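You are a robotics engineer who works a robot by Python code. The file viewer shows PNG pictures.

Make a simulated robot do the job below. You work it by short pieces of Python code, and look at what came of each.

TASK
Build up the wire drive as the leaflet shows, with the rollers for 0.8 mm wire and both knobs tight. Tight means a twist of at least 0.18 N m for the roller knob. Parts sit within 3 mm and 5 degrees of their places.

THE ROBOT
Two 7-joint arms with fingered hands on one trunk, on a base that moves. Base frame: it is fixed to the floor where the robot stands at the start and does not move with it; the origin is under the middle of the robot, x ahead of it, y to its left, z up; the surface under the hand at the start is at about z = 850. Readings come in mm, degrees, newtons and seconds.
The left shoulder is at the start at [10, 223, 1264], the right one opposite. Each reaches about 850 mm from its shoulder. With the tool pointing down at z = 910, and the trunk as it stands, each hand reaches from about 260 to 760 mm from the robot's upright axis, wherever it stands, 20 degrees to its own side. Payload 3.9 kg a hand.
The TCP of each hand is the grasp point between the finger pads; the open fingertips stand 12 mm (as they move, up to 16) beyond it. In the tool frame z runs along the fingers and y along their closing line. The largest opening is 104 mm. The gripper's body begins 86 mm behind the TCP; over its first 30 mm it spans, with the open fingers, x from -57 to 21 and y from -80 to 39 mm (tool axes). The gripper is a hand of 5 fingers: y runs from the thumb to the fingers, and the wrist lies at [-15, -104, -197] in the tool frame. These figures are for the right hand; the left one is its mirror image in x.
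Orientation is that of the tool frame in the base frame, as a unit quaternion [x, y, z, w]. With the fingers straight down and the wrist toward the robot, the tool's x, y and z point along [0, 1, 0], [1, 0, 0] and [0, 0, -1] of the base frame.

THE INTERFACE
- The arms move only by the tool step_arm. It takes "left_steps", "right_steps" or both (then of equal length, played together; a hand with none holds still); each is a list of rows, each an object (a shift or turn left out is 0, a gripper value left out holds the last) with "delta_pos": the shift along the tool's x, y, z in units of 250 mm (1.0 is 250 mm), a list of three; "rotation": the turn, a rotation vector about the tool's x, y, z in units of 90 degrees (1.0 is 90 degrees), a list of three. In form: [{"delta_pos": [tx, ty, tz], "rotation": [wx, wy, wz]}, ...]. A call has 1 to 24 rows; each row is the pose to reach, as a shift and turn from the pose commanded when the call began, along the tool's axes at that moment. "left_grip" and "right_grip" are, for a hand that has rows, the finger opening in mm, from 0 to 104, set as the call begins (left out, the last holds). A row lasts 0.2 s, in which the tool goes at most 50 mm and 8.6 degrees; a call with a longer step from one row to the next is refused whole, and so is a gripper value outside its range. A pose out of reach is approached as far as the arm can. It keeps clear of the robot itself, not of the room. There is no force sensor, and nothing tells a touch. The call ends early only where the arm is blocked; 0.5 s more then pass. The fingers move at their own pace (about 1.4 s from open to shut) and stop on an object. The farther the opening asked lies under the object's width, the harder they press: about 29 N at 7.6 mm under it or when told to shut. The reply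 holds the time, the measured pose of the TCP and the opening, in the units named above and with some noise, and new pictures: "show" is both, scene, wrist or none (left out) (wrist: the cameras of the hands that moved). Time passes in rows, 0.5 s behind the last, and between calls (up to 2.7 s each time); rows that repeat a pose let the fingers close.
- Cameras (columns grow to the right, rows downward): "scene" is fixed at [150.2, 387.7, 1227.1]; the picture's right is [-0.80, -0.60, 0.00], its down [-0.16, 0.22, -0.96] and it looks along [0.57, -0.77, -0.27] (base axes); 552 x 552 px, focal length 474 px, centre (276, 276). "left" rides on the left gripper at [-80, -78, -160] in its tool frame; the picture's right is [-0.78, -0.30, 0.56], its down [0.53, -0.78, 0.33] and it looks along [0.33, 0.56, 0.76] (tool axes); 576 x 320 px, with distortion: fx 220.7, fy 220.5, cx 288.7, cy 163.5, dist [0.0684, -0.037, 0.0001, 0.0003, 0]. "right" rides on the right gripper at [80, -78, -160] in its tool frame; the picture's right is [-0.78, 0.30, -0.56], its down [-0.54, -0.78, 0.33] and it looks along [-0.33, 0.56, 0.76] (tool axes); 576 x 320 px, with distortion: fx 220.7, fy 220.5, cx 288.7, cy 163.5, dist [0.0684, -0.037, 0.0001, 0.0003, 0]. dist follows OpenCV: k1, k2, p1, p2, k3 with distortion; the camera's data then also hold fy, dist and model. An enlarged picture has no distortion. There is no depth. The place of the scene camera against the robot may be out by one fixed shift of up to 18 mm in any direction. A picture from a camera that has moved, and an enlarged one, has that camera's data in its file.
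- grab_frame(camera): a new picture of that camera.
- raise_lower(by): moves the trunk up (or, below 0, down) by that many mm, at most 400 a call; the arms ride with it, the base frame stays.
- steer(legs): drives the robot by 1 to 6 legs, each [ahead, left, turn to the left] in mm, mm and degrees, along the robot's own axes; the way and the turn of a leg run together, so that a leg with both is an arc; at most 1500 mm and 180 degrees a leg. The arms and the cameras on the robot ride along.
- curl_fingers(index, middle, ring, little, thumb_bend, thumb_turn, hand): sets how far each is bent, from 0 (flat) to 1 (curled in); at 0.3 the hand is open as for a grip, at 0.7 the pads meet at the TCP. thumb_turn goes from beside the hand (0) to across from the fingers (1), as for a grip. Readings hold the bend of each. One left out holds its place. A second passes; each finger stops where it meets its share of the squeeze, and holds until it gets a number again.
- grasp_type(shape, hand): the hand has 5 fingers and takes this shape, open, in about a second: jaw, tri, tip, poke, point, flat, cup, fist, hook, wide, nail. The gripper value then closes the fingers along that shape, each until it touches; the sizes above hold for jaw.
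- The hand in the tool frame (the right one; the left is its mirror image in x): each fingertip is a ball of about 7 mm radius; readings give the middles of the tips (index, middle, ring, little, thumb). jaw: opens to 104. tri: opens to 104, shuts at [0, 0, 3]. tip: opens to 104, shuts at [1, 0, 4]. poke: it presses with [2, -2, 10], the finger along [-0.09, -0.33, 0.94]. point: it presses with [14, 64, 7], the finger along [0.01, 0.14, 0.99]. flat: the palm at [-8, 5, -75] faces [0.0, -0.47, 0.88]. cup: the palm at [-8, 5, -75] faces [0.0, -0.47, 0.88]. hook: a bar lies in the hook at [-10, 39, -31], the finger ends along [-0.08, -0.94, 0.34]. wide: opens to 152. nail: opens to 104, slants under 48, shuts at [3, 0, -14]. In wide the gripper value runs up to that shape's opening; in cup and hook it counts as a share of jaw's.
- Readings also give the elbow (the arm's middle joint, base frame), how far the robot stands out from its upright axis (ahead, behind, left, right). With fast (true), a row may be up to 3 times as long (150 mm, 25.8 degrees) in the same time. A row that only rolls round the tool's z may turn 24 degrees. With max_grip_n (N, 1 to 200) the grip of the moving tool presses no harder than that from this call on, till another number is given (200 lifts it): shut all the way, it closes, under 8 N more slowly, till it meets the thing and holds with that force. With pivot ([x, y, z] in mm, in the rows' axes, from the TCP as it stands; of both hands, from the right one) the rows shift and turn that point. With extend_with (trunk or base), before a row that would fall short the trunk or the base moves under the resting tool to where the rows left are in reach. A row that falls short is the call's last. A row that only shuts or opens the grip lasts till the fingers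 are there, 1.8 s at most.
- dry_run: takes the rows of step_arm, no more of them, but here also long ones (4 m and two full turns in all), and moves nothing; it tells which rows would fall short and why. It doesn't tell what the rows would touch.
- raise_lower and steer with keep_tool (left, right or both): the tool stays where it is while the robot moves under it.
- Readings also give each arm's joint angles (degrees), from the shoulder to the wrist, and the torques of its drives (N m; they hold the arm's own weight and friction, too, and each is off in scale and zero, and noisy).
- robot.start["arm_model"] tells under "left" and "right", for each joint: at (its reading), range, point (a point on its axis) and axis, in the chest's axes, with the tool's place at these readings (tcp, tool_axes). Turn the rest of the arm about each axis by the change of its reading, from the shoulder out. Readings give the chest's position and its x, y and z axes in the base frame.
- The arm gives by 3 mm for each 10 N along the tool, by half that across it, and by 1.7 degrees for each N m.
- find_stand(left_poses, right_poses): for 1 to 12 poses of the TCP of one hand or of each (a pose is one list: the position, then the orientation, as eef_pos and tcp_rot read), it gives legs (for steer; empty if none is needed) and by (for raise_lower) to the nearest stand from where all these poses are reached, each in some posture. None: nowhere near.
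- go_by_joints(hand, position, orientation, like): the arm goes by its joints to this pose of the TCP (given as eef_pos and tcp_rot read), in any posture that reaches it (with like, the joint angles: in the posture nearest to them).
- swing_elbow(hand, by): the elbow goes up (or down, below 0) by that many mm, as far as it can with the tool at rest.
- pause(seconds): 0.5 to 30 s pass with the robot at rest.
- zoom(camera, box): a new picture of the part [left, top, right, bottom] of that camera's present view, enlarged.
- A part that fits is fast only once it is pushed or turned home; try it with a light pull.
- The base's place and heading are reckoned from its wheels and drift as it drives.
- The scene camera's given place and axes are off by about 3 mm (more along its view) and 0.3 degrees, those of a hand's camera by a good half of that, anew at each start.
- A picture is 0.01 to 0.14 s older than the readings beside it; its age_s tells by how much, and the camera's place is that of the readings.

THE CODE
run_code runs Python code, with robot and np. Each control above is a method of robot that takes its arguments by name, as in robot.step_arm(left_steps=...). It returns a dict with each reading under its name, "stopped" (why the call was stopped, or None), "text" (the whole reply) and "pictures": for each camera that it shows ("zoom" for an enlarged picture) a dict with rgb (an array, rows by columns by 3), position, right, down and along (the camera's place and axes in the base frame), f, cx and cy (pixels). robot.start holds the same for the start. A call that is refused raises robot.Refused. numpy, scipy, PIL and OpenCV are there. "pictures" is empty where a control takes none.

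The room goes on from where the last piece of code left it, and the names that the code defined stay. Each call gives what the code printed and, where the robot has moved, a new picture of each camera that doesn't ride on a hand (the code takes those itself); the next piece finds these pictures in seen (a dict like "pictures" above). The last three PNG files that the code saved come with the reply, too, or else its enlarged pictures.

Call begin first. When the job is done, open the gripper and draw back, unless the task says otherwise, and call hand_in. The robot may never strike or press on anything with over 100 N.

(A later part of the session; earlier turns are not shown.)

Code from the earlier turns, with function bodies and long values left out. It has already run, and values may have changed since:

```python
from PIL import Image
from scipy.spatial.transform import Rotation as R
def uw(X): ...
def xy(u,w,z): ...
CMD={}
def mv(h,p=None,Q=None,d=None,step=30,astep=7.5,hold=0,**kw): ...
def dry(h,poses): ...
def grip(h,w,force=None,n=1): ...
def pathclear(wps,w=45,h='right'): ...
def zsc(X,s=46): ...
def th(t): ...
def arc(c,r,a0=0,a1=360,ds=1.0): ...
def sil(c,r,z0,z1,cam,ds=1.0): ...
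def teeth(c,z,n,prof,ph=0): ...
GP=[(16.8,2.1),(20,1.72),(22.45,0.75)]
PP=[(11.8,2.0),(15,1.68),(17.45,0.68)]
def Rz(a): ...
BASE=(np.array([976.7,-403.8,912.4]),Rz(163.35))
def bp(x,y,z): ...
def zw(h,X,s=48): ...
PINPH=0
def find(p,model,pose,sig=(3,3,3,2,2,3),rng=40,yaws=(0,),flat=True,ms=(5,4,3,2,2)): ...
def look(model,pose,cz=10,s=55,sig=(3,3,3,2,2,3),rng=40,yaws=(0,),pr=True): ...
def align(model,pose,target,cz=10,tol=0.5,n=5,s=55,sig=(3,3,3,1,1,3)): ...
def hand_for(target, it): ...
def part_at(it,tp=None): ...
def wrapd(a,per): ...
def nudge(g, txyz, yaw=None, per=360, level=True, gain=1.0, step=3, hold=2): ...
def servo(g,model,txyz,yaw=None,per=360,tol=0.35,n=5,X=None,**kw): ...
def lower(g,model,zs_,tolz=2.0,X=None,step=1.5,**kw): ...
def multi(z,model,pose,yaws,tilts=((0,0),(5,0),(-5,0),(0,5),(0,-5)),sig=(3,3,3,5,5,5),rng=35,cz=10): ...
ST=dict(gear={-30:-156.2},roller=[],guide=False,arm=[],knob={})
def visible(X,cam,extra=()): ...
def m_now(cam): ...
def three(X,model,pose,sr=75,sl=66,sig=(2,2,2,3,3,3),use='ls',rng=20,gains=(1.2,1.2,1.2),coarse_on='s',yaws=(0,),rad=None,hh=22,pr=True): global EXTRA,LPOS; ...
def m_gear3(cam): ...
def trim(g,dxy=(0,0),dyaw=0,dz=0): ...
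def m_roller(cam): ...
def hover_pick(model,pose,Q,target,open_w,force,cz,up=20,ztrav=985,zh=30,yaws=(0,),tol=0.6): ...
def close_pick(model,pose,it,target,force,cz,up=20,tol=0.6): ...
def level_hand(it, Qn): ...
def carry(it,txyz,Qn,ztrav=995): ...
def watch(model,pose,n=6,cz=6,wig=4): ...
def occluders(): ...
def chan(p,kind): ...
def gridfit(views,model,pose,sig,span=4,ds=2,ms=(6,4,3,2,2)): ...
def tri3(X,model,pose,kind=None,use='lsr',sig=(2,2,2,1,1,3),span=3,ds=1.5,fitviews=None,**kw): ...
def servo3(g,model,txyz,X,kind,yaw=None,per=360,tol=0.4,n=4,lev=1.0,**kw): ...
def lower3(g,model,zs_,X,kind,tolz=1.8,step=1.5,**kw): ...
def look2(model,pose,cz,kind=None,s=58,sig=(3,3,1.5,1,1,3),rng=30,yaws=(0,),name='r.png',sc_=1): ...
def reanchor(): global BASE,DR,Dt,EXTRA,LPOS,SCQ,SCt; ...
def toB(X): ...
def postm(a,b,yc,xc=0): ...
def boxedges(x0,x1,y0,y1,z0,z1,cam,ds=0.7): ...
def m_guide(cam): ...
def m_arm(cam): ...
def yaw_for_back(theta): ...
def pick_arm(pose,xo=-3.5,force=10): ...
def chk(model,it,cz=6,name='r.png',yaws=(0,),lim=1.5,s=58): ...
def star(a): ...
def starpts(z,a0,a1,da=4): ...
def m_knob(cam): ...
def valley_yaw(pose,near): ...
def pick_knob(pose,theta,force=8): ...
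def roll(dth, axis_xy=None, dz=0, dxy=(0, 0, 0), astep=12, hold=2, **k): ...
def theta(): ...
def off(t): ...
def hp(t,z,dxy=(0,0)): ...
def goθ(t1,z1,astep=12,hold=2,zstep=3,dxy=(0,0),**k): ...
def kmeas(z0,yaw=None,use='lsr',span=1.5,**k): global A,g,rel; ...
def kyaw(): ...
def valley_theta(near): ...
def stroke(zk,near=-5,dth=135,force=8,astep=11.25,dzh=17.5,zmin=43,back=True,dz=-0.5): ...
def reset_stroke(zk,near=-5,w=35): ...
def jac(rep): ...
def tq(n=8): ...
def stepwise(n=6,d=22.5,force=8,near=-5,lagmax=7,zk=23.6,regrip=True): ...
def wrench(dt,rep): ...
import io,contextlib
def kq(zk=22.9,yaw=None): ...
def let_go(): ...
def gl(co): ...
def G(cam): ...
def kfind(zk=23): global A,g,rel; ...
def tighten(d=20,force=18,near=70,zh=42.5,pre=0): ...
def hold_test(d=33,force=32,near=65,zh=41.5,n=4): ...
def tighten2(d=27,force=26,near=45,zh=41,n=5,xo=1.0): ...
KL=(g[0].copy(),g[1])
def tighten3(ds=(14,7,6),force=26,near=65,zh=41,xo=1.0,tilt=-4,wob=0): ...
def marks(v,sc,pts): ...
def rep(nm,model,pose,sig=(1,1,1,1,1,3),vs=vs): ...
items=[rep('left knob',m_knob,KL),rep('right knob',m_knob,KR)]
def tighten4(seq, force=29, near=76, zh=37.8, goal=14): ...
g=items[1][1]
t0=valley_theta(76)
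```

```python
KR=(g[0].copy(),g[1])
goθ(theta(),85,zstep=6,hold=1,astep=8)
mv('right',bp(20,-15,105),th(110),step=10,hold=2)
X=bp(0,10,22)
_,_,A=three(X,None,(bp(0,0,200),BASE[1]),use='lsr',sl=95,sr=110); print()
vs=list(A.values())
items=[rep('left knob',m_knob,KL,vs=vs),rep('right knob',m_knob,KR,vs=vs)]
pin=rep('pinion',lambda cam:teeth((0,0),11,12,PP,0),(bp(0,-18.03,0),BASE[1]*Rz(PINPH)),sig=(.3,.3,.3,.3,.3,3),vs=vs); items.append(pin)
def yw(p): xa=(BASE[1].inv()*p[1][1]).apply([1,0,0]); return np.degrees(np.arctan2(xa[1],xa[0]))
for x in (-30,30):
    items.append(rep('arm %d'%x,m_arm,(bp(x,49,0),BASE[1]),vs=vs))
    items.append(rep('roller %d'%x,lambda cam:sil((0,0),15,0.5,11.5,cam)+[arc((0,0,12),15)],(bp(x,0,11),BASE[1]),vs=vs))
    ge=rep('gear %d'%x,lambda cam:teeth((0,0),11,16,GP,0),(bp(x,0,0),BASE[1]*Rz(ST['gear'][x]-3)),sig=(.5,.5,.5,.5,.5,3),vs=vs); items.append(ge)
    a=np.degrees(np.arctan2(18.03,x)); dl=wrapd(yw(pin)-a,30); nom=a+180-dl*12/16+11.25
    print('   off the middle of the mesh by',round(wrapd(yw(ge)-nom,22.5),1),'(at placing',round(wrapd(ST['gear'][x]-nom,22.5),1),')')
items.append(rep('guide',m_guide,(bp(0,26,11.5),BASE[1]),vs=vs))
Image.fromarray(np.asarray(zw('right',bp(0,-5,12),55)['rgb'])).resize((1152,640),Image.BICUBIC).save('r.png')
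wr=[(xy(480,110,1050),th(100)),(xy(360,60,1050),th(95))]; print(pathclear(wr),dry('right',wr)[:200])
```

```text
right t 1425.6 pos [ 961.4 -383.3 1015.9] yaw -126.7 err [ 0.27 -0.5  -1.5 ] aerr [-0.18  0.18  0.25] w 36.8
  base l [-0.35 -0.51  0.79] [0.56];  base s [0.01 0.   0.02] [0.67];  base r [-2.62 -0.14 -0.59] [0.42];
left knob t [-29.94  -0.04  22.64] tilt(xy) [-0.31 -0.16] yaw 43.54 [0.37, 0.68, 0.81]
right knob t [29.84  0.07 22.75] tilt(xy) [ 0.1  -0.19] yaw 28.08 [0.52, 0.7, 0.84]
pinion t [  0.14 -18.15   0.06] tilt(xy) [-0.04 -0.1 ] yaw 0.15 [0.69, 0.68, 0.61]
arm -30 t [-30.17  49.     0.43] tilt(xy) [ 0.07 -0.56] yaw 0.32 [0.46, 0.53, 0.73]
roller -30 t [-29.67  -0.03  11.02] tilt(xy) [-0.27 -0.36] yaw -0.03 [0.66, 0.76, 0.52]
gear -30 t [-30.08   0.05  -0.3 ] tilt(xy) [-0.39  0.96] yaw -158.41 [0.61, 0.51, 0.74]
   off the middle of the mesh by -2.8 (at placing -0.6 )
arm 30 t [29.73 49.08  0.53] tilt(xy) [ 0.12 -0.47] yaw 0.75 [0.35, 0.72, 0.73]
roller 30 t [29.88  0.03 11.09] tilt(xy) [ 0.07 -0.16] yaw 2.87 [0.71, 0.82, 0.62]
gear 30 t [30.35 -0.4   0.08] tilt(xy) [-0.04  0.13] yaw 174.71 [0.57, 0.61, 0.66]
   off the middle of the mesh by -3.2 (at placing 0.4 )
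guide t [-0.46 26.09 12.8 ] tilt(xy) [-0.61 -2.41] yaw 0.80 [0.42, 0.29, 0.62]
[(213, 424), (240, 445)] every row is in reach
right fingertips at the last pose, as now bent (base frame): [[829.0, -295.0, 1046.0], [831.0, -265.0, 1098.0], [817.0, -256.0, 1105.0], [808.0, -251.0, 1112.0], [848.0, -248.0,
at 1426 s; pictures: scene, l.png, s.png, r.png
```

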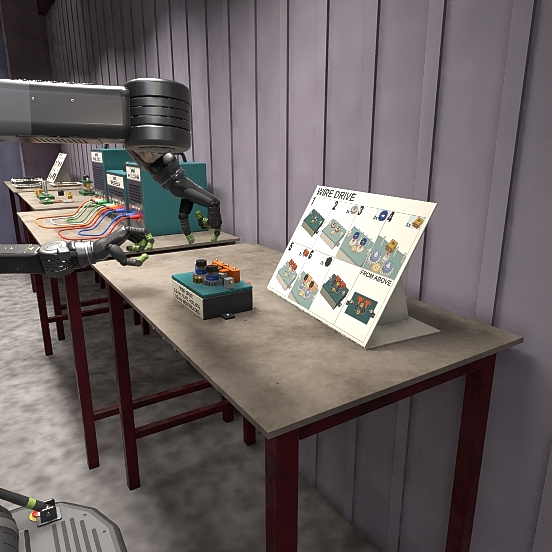

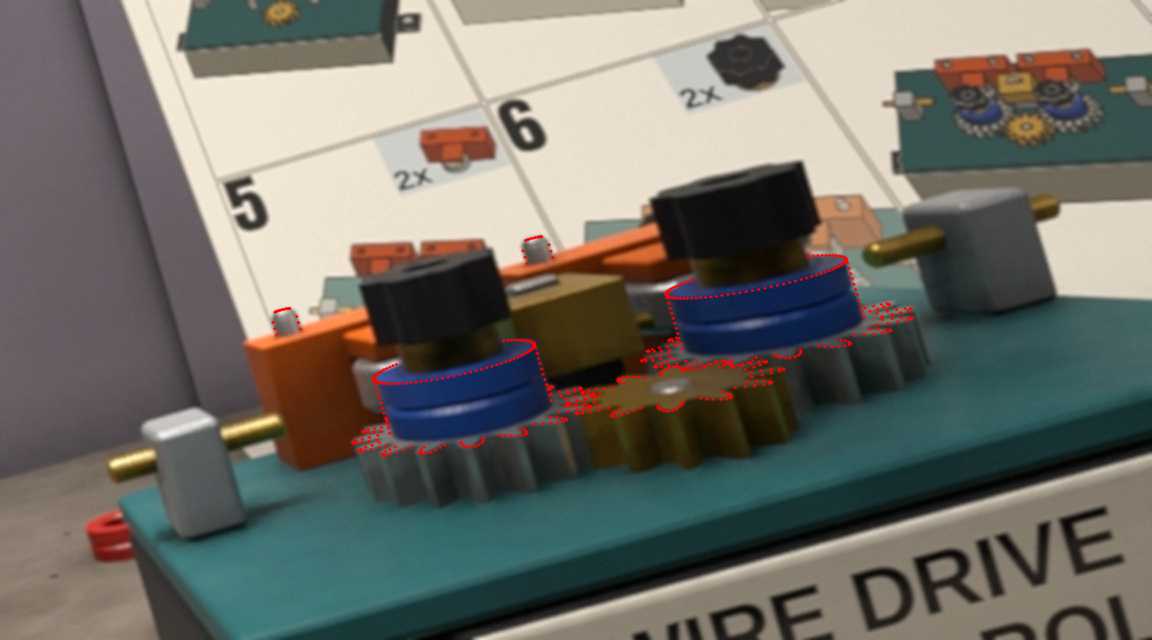

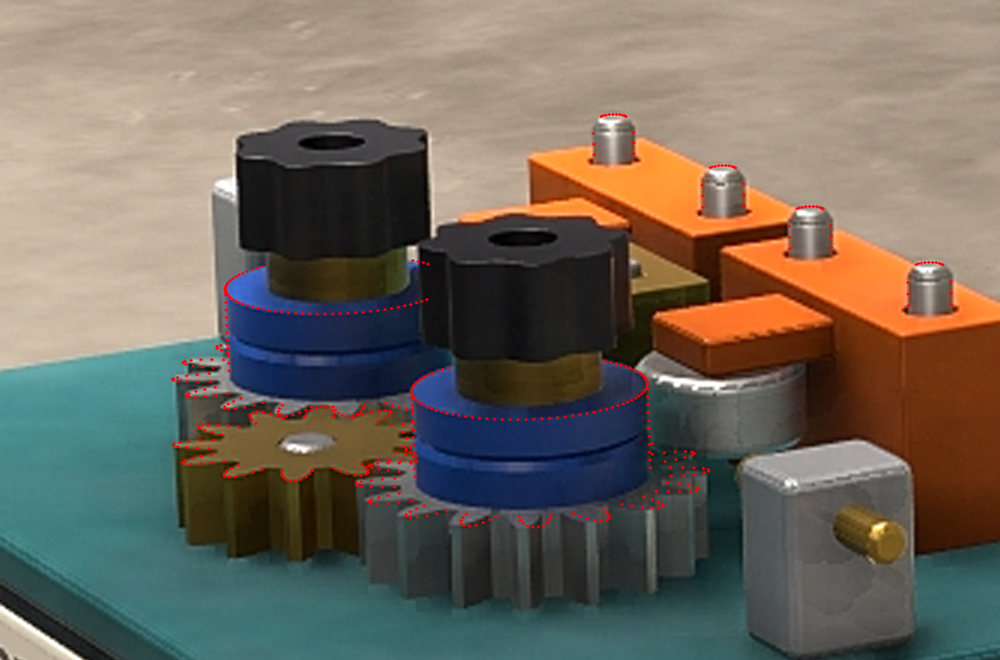

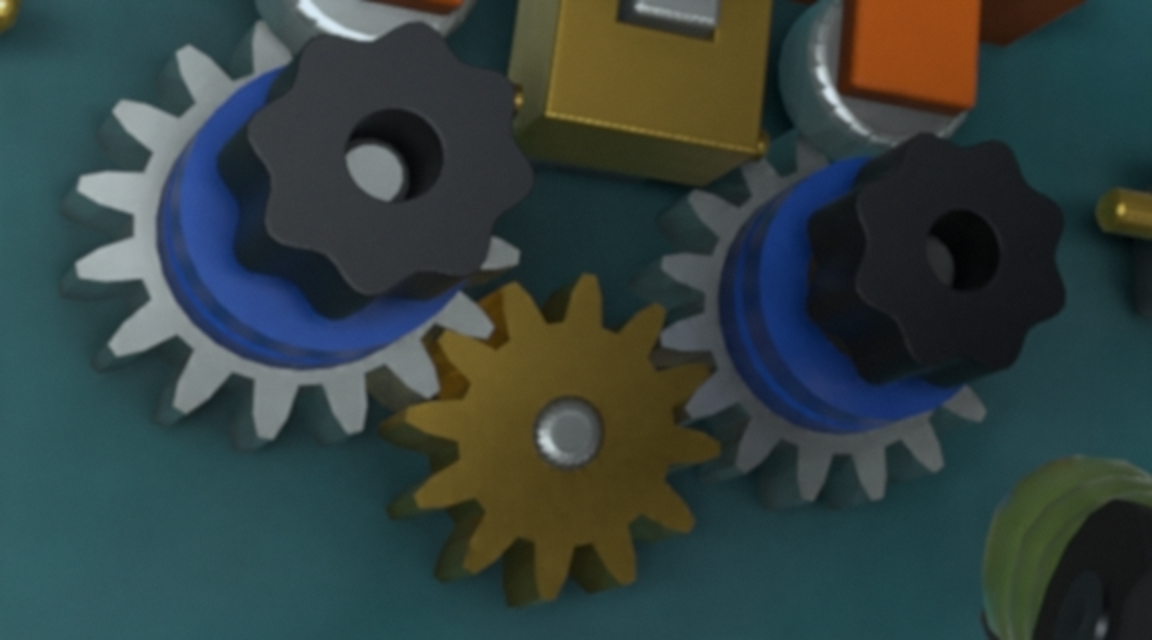

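```python
for p_,Q_ in wr: mv('right',p_,Q_,step=15)
grip('right',80,force=200,n=3)
PL,QL=CMD['left']; mv('left',PL-QL.apply([0,0,100])+[0,0,50],QL,step=12); grip('left',70,n=3)
r=robot.pause(seconds=3); print(r['stopped'],r['right_width'],r['left_width'],uw(r['right_eef_pos']),uw(r['left_eef_pos']))
Image.fromarray(np.asarray(zsc(bp(0,10,15),46)['rgb'])).resize((1104,1104),Image.BICUBIC).save('s.png')
p=robot.grab_frame(camera='left')['pictures']['left']; Image.fromarray(p['rgb']).resize((1152,640),Image.BICUBIC).save('l.png')
```

```text
right t 1426.9 pos [ 939.6 -353.8 1050.8] yaw -116.5 err [0.76 0.09 0.8 ] aerr [-0.08  0.14  0.49] w 36.8
right t 1429.8 pos [ 837.9 -272.1 1047.9] yaw -111.9 err [-0.76 -1.07 -2.1 ] aerr [-0.11  0.02  0.07] w 36.8
grip 80 -> 79.4 [0.39, 0.93, 0.95, 0.96, 0.4, 0.99] [[-0.5, 46.7, 3.9], [-9.0, -3.7, -47.9], [-26.0, -7.0, -55.2], [-36.1, -7.9, -62.2], [-0.4, -47.4, 2.6]]
left t 1434.5 pos [1197.2 -301.5 1050.8] yaw -96.8 err [1.2  2.98 1.58] aerr [-0.24  0.1   0.2 ] w 9.1
grip 70 -> 69.8 [0.44, 0.93, 0.95, 0.96, 0.45, 1.0] [[0.6, 42.1, 2.3], [8.8, -4.3, -47.3], [25.2, -7.6, -55.0], [36.4, -8.6, -63.0], [-0.4, -43.1, 2.2]]
None 79.4 69.8 [ 359.84   61.06 1048.2 ] [ 711.84  -15.45 1050.8 ]
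at 1439 s; pictures: scene, s.png, l.png
```

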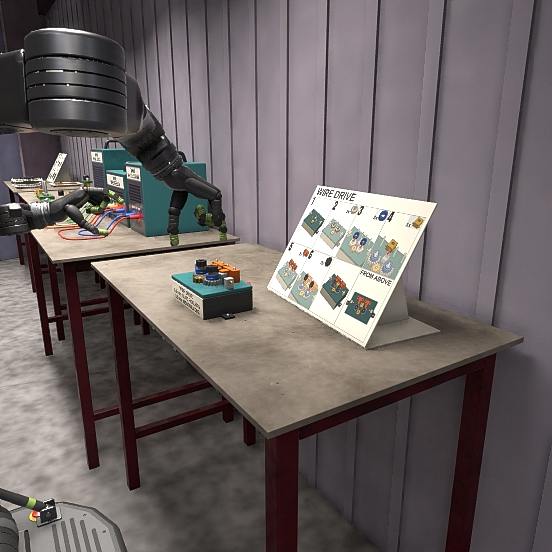

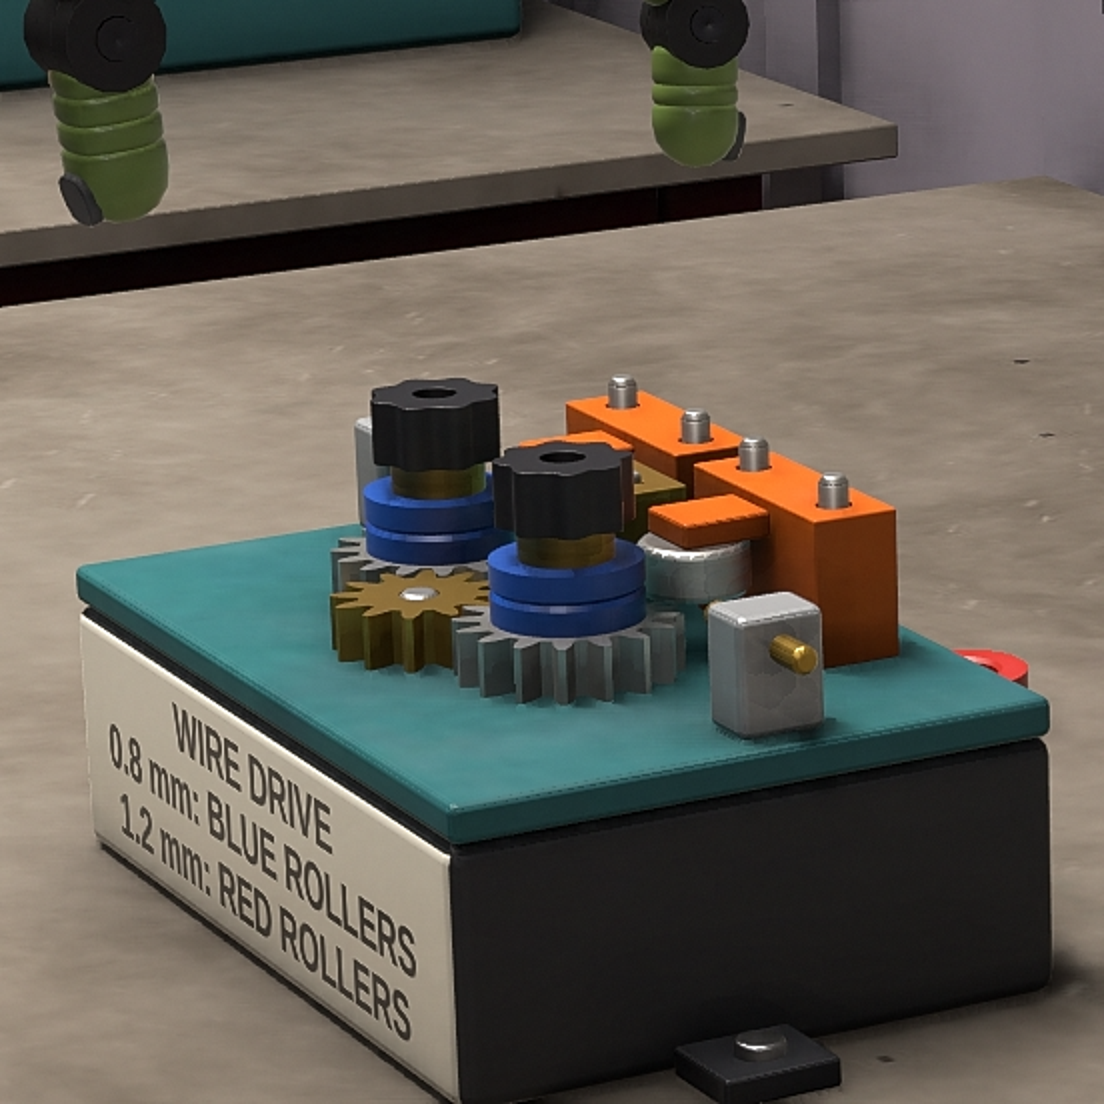

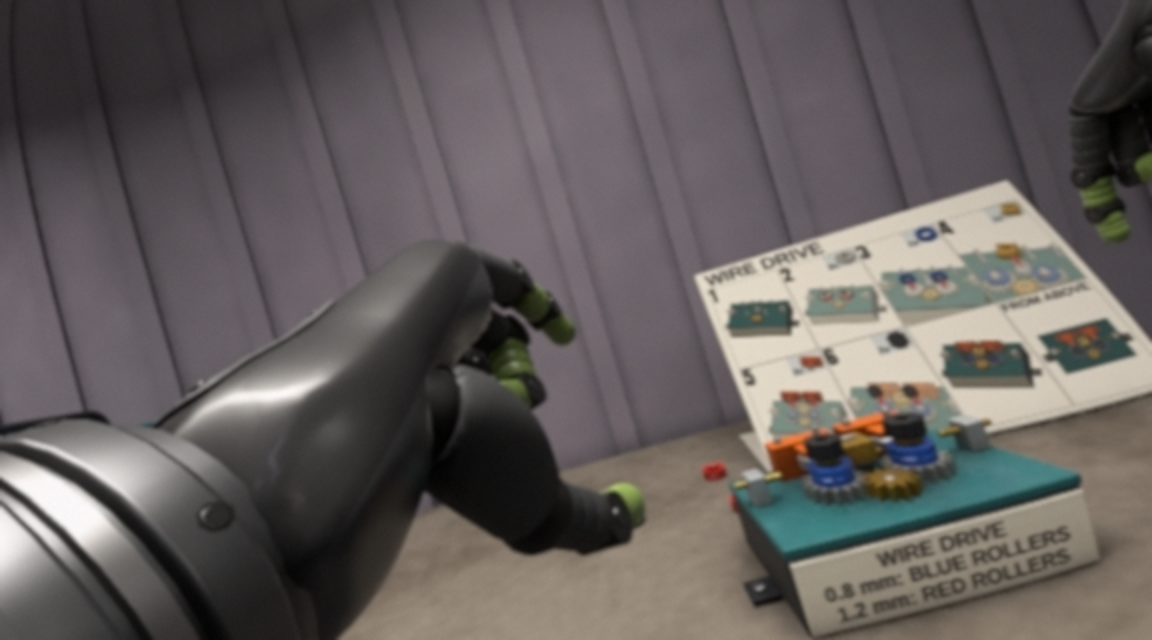

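Request:
hand_in()

```text
Handed in.
```

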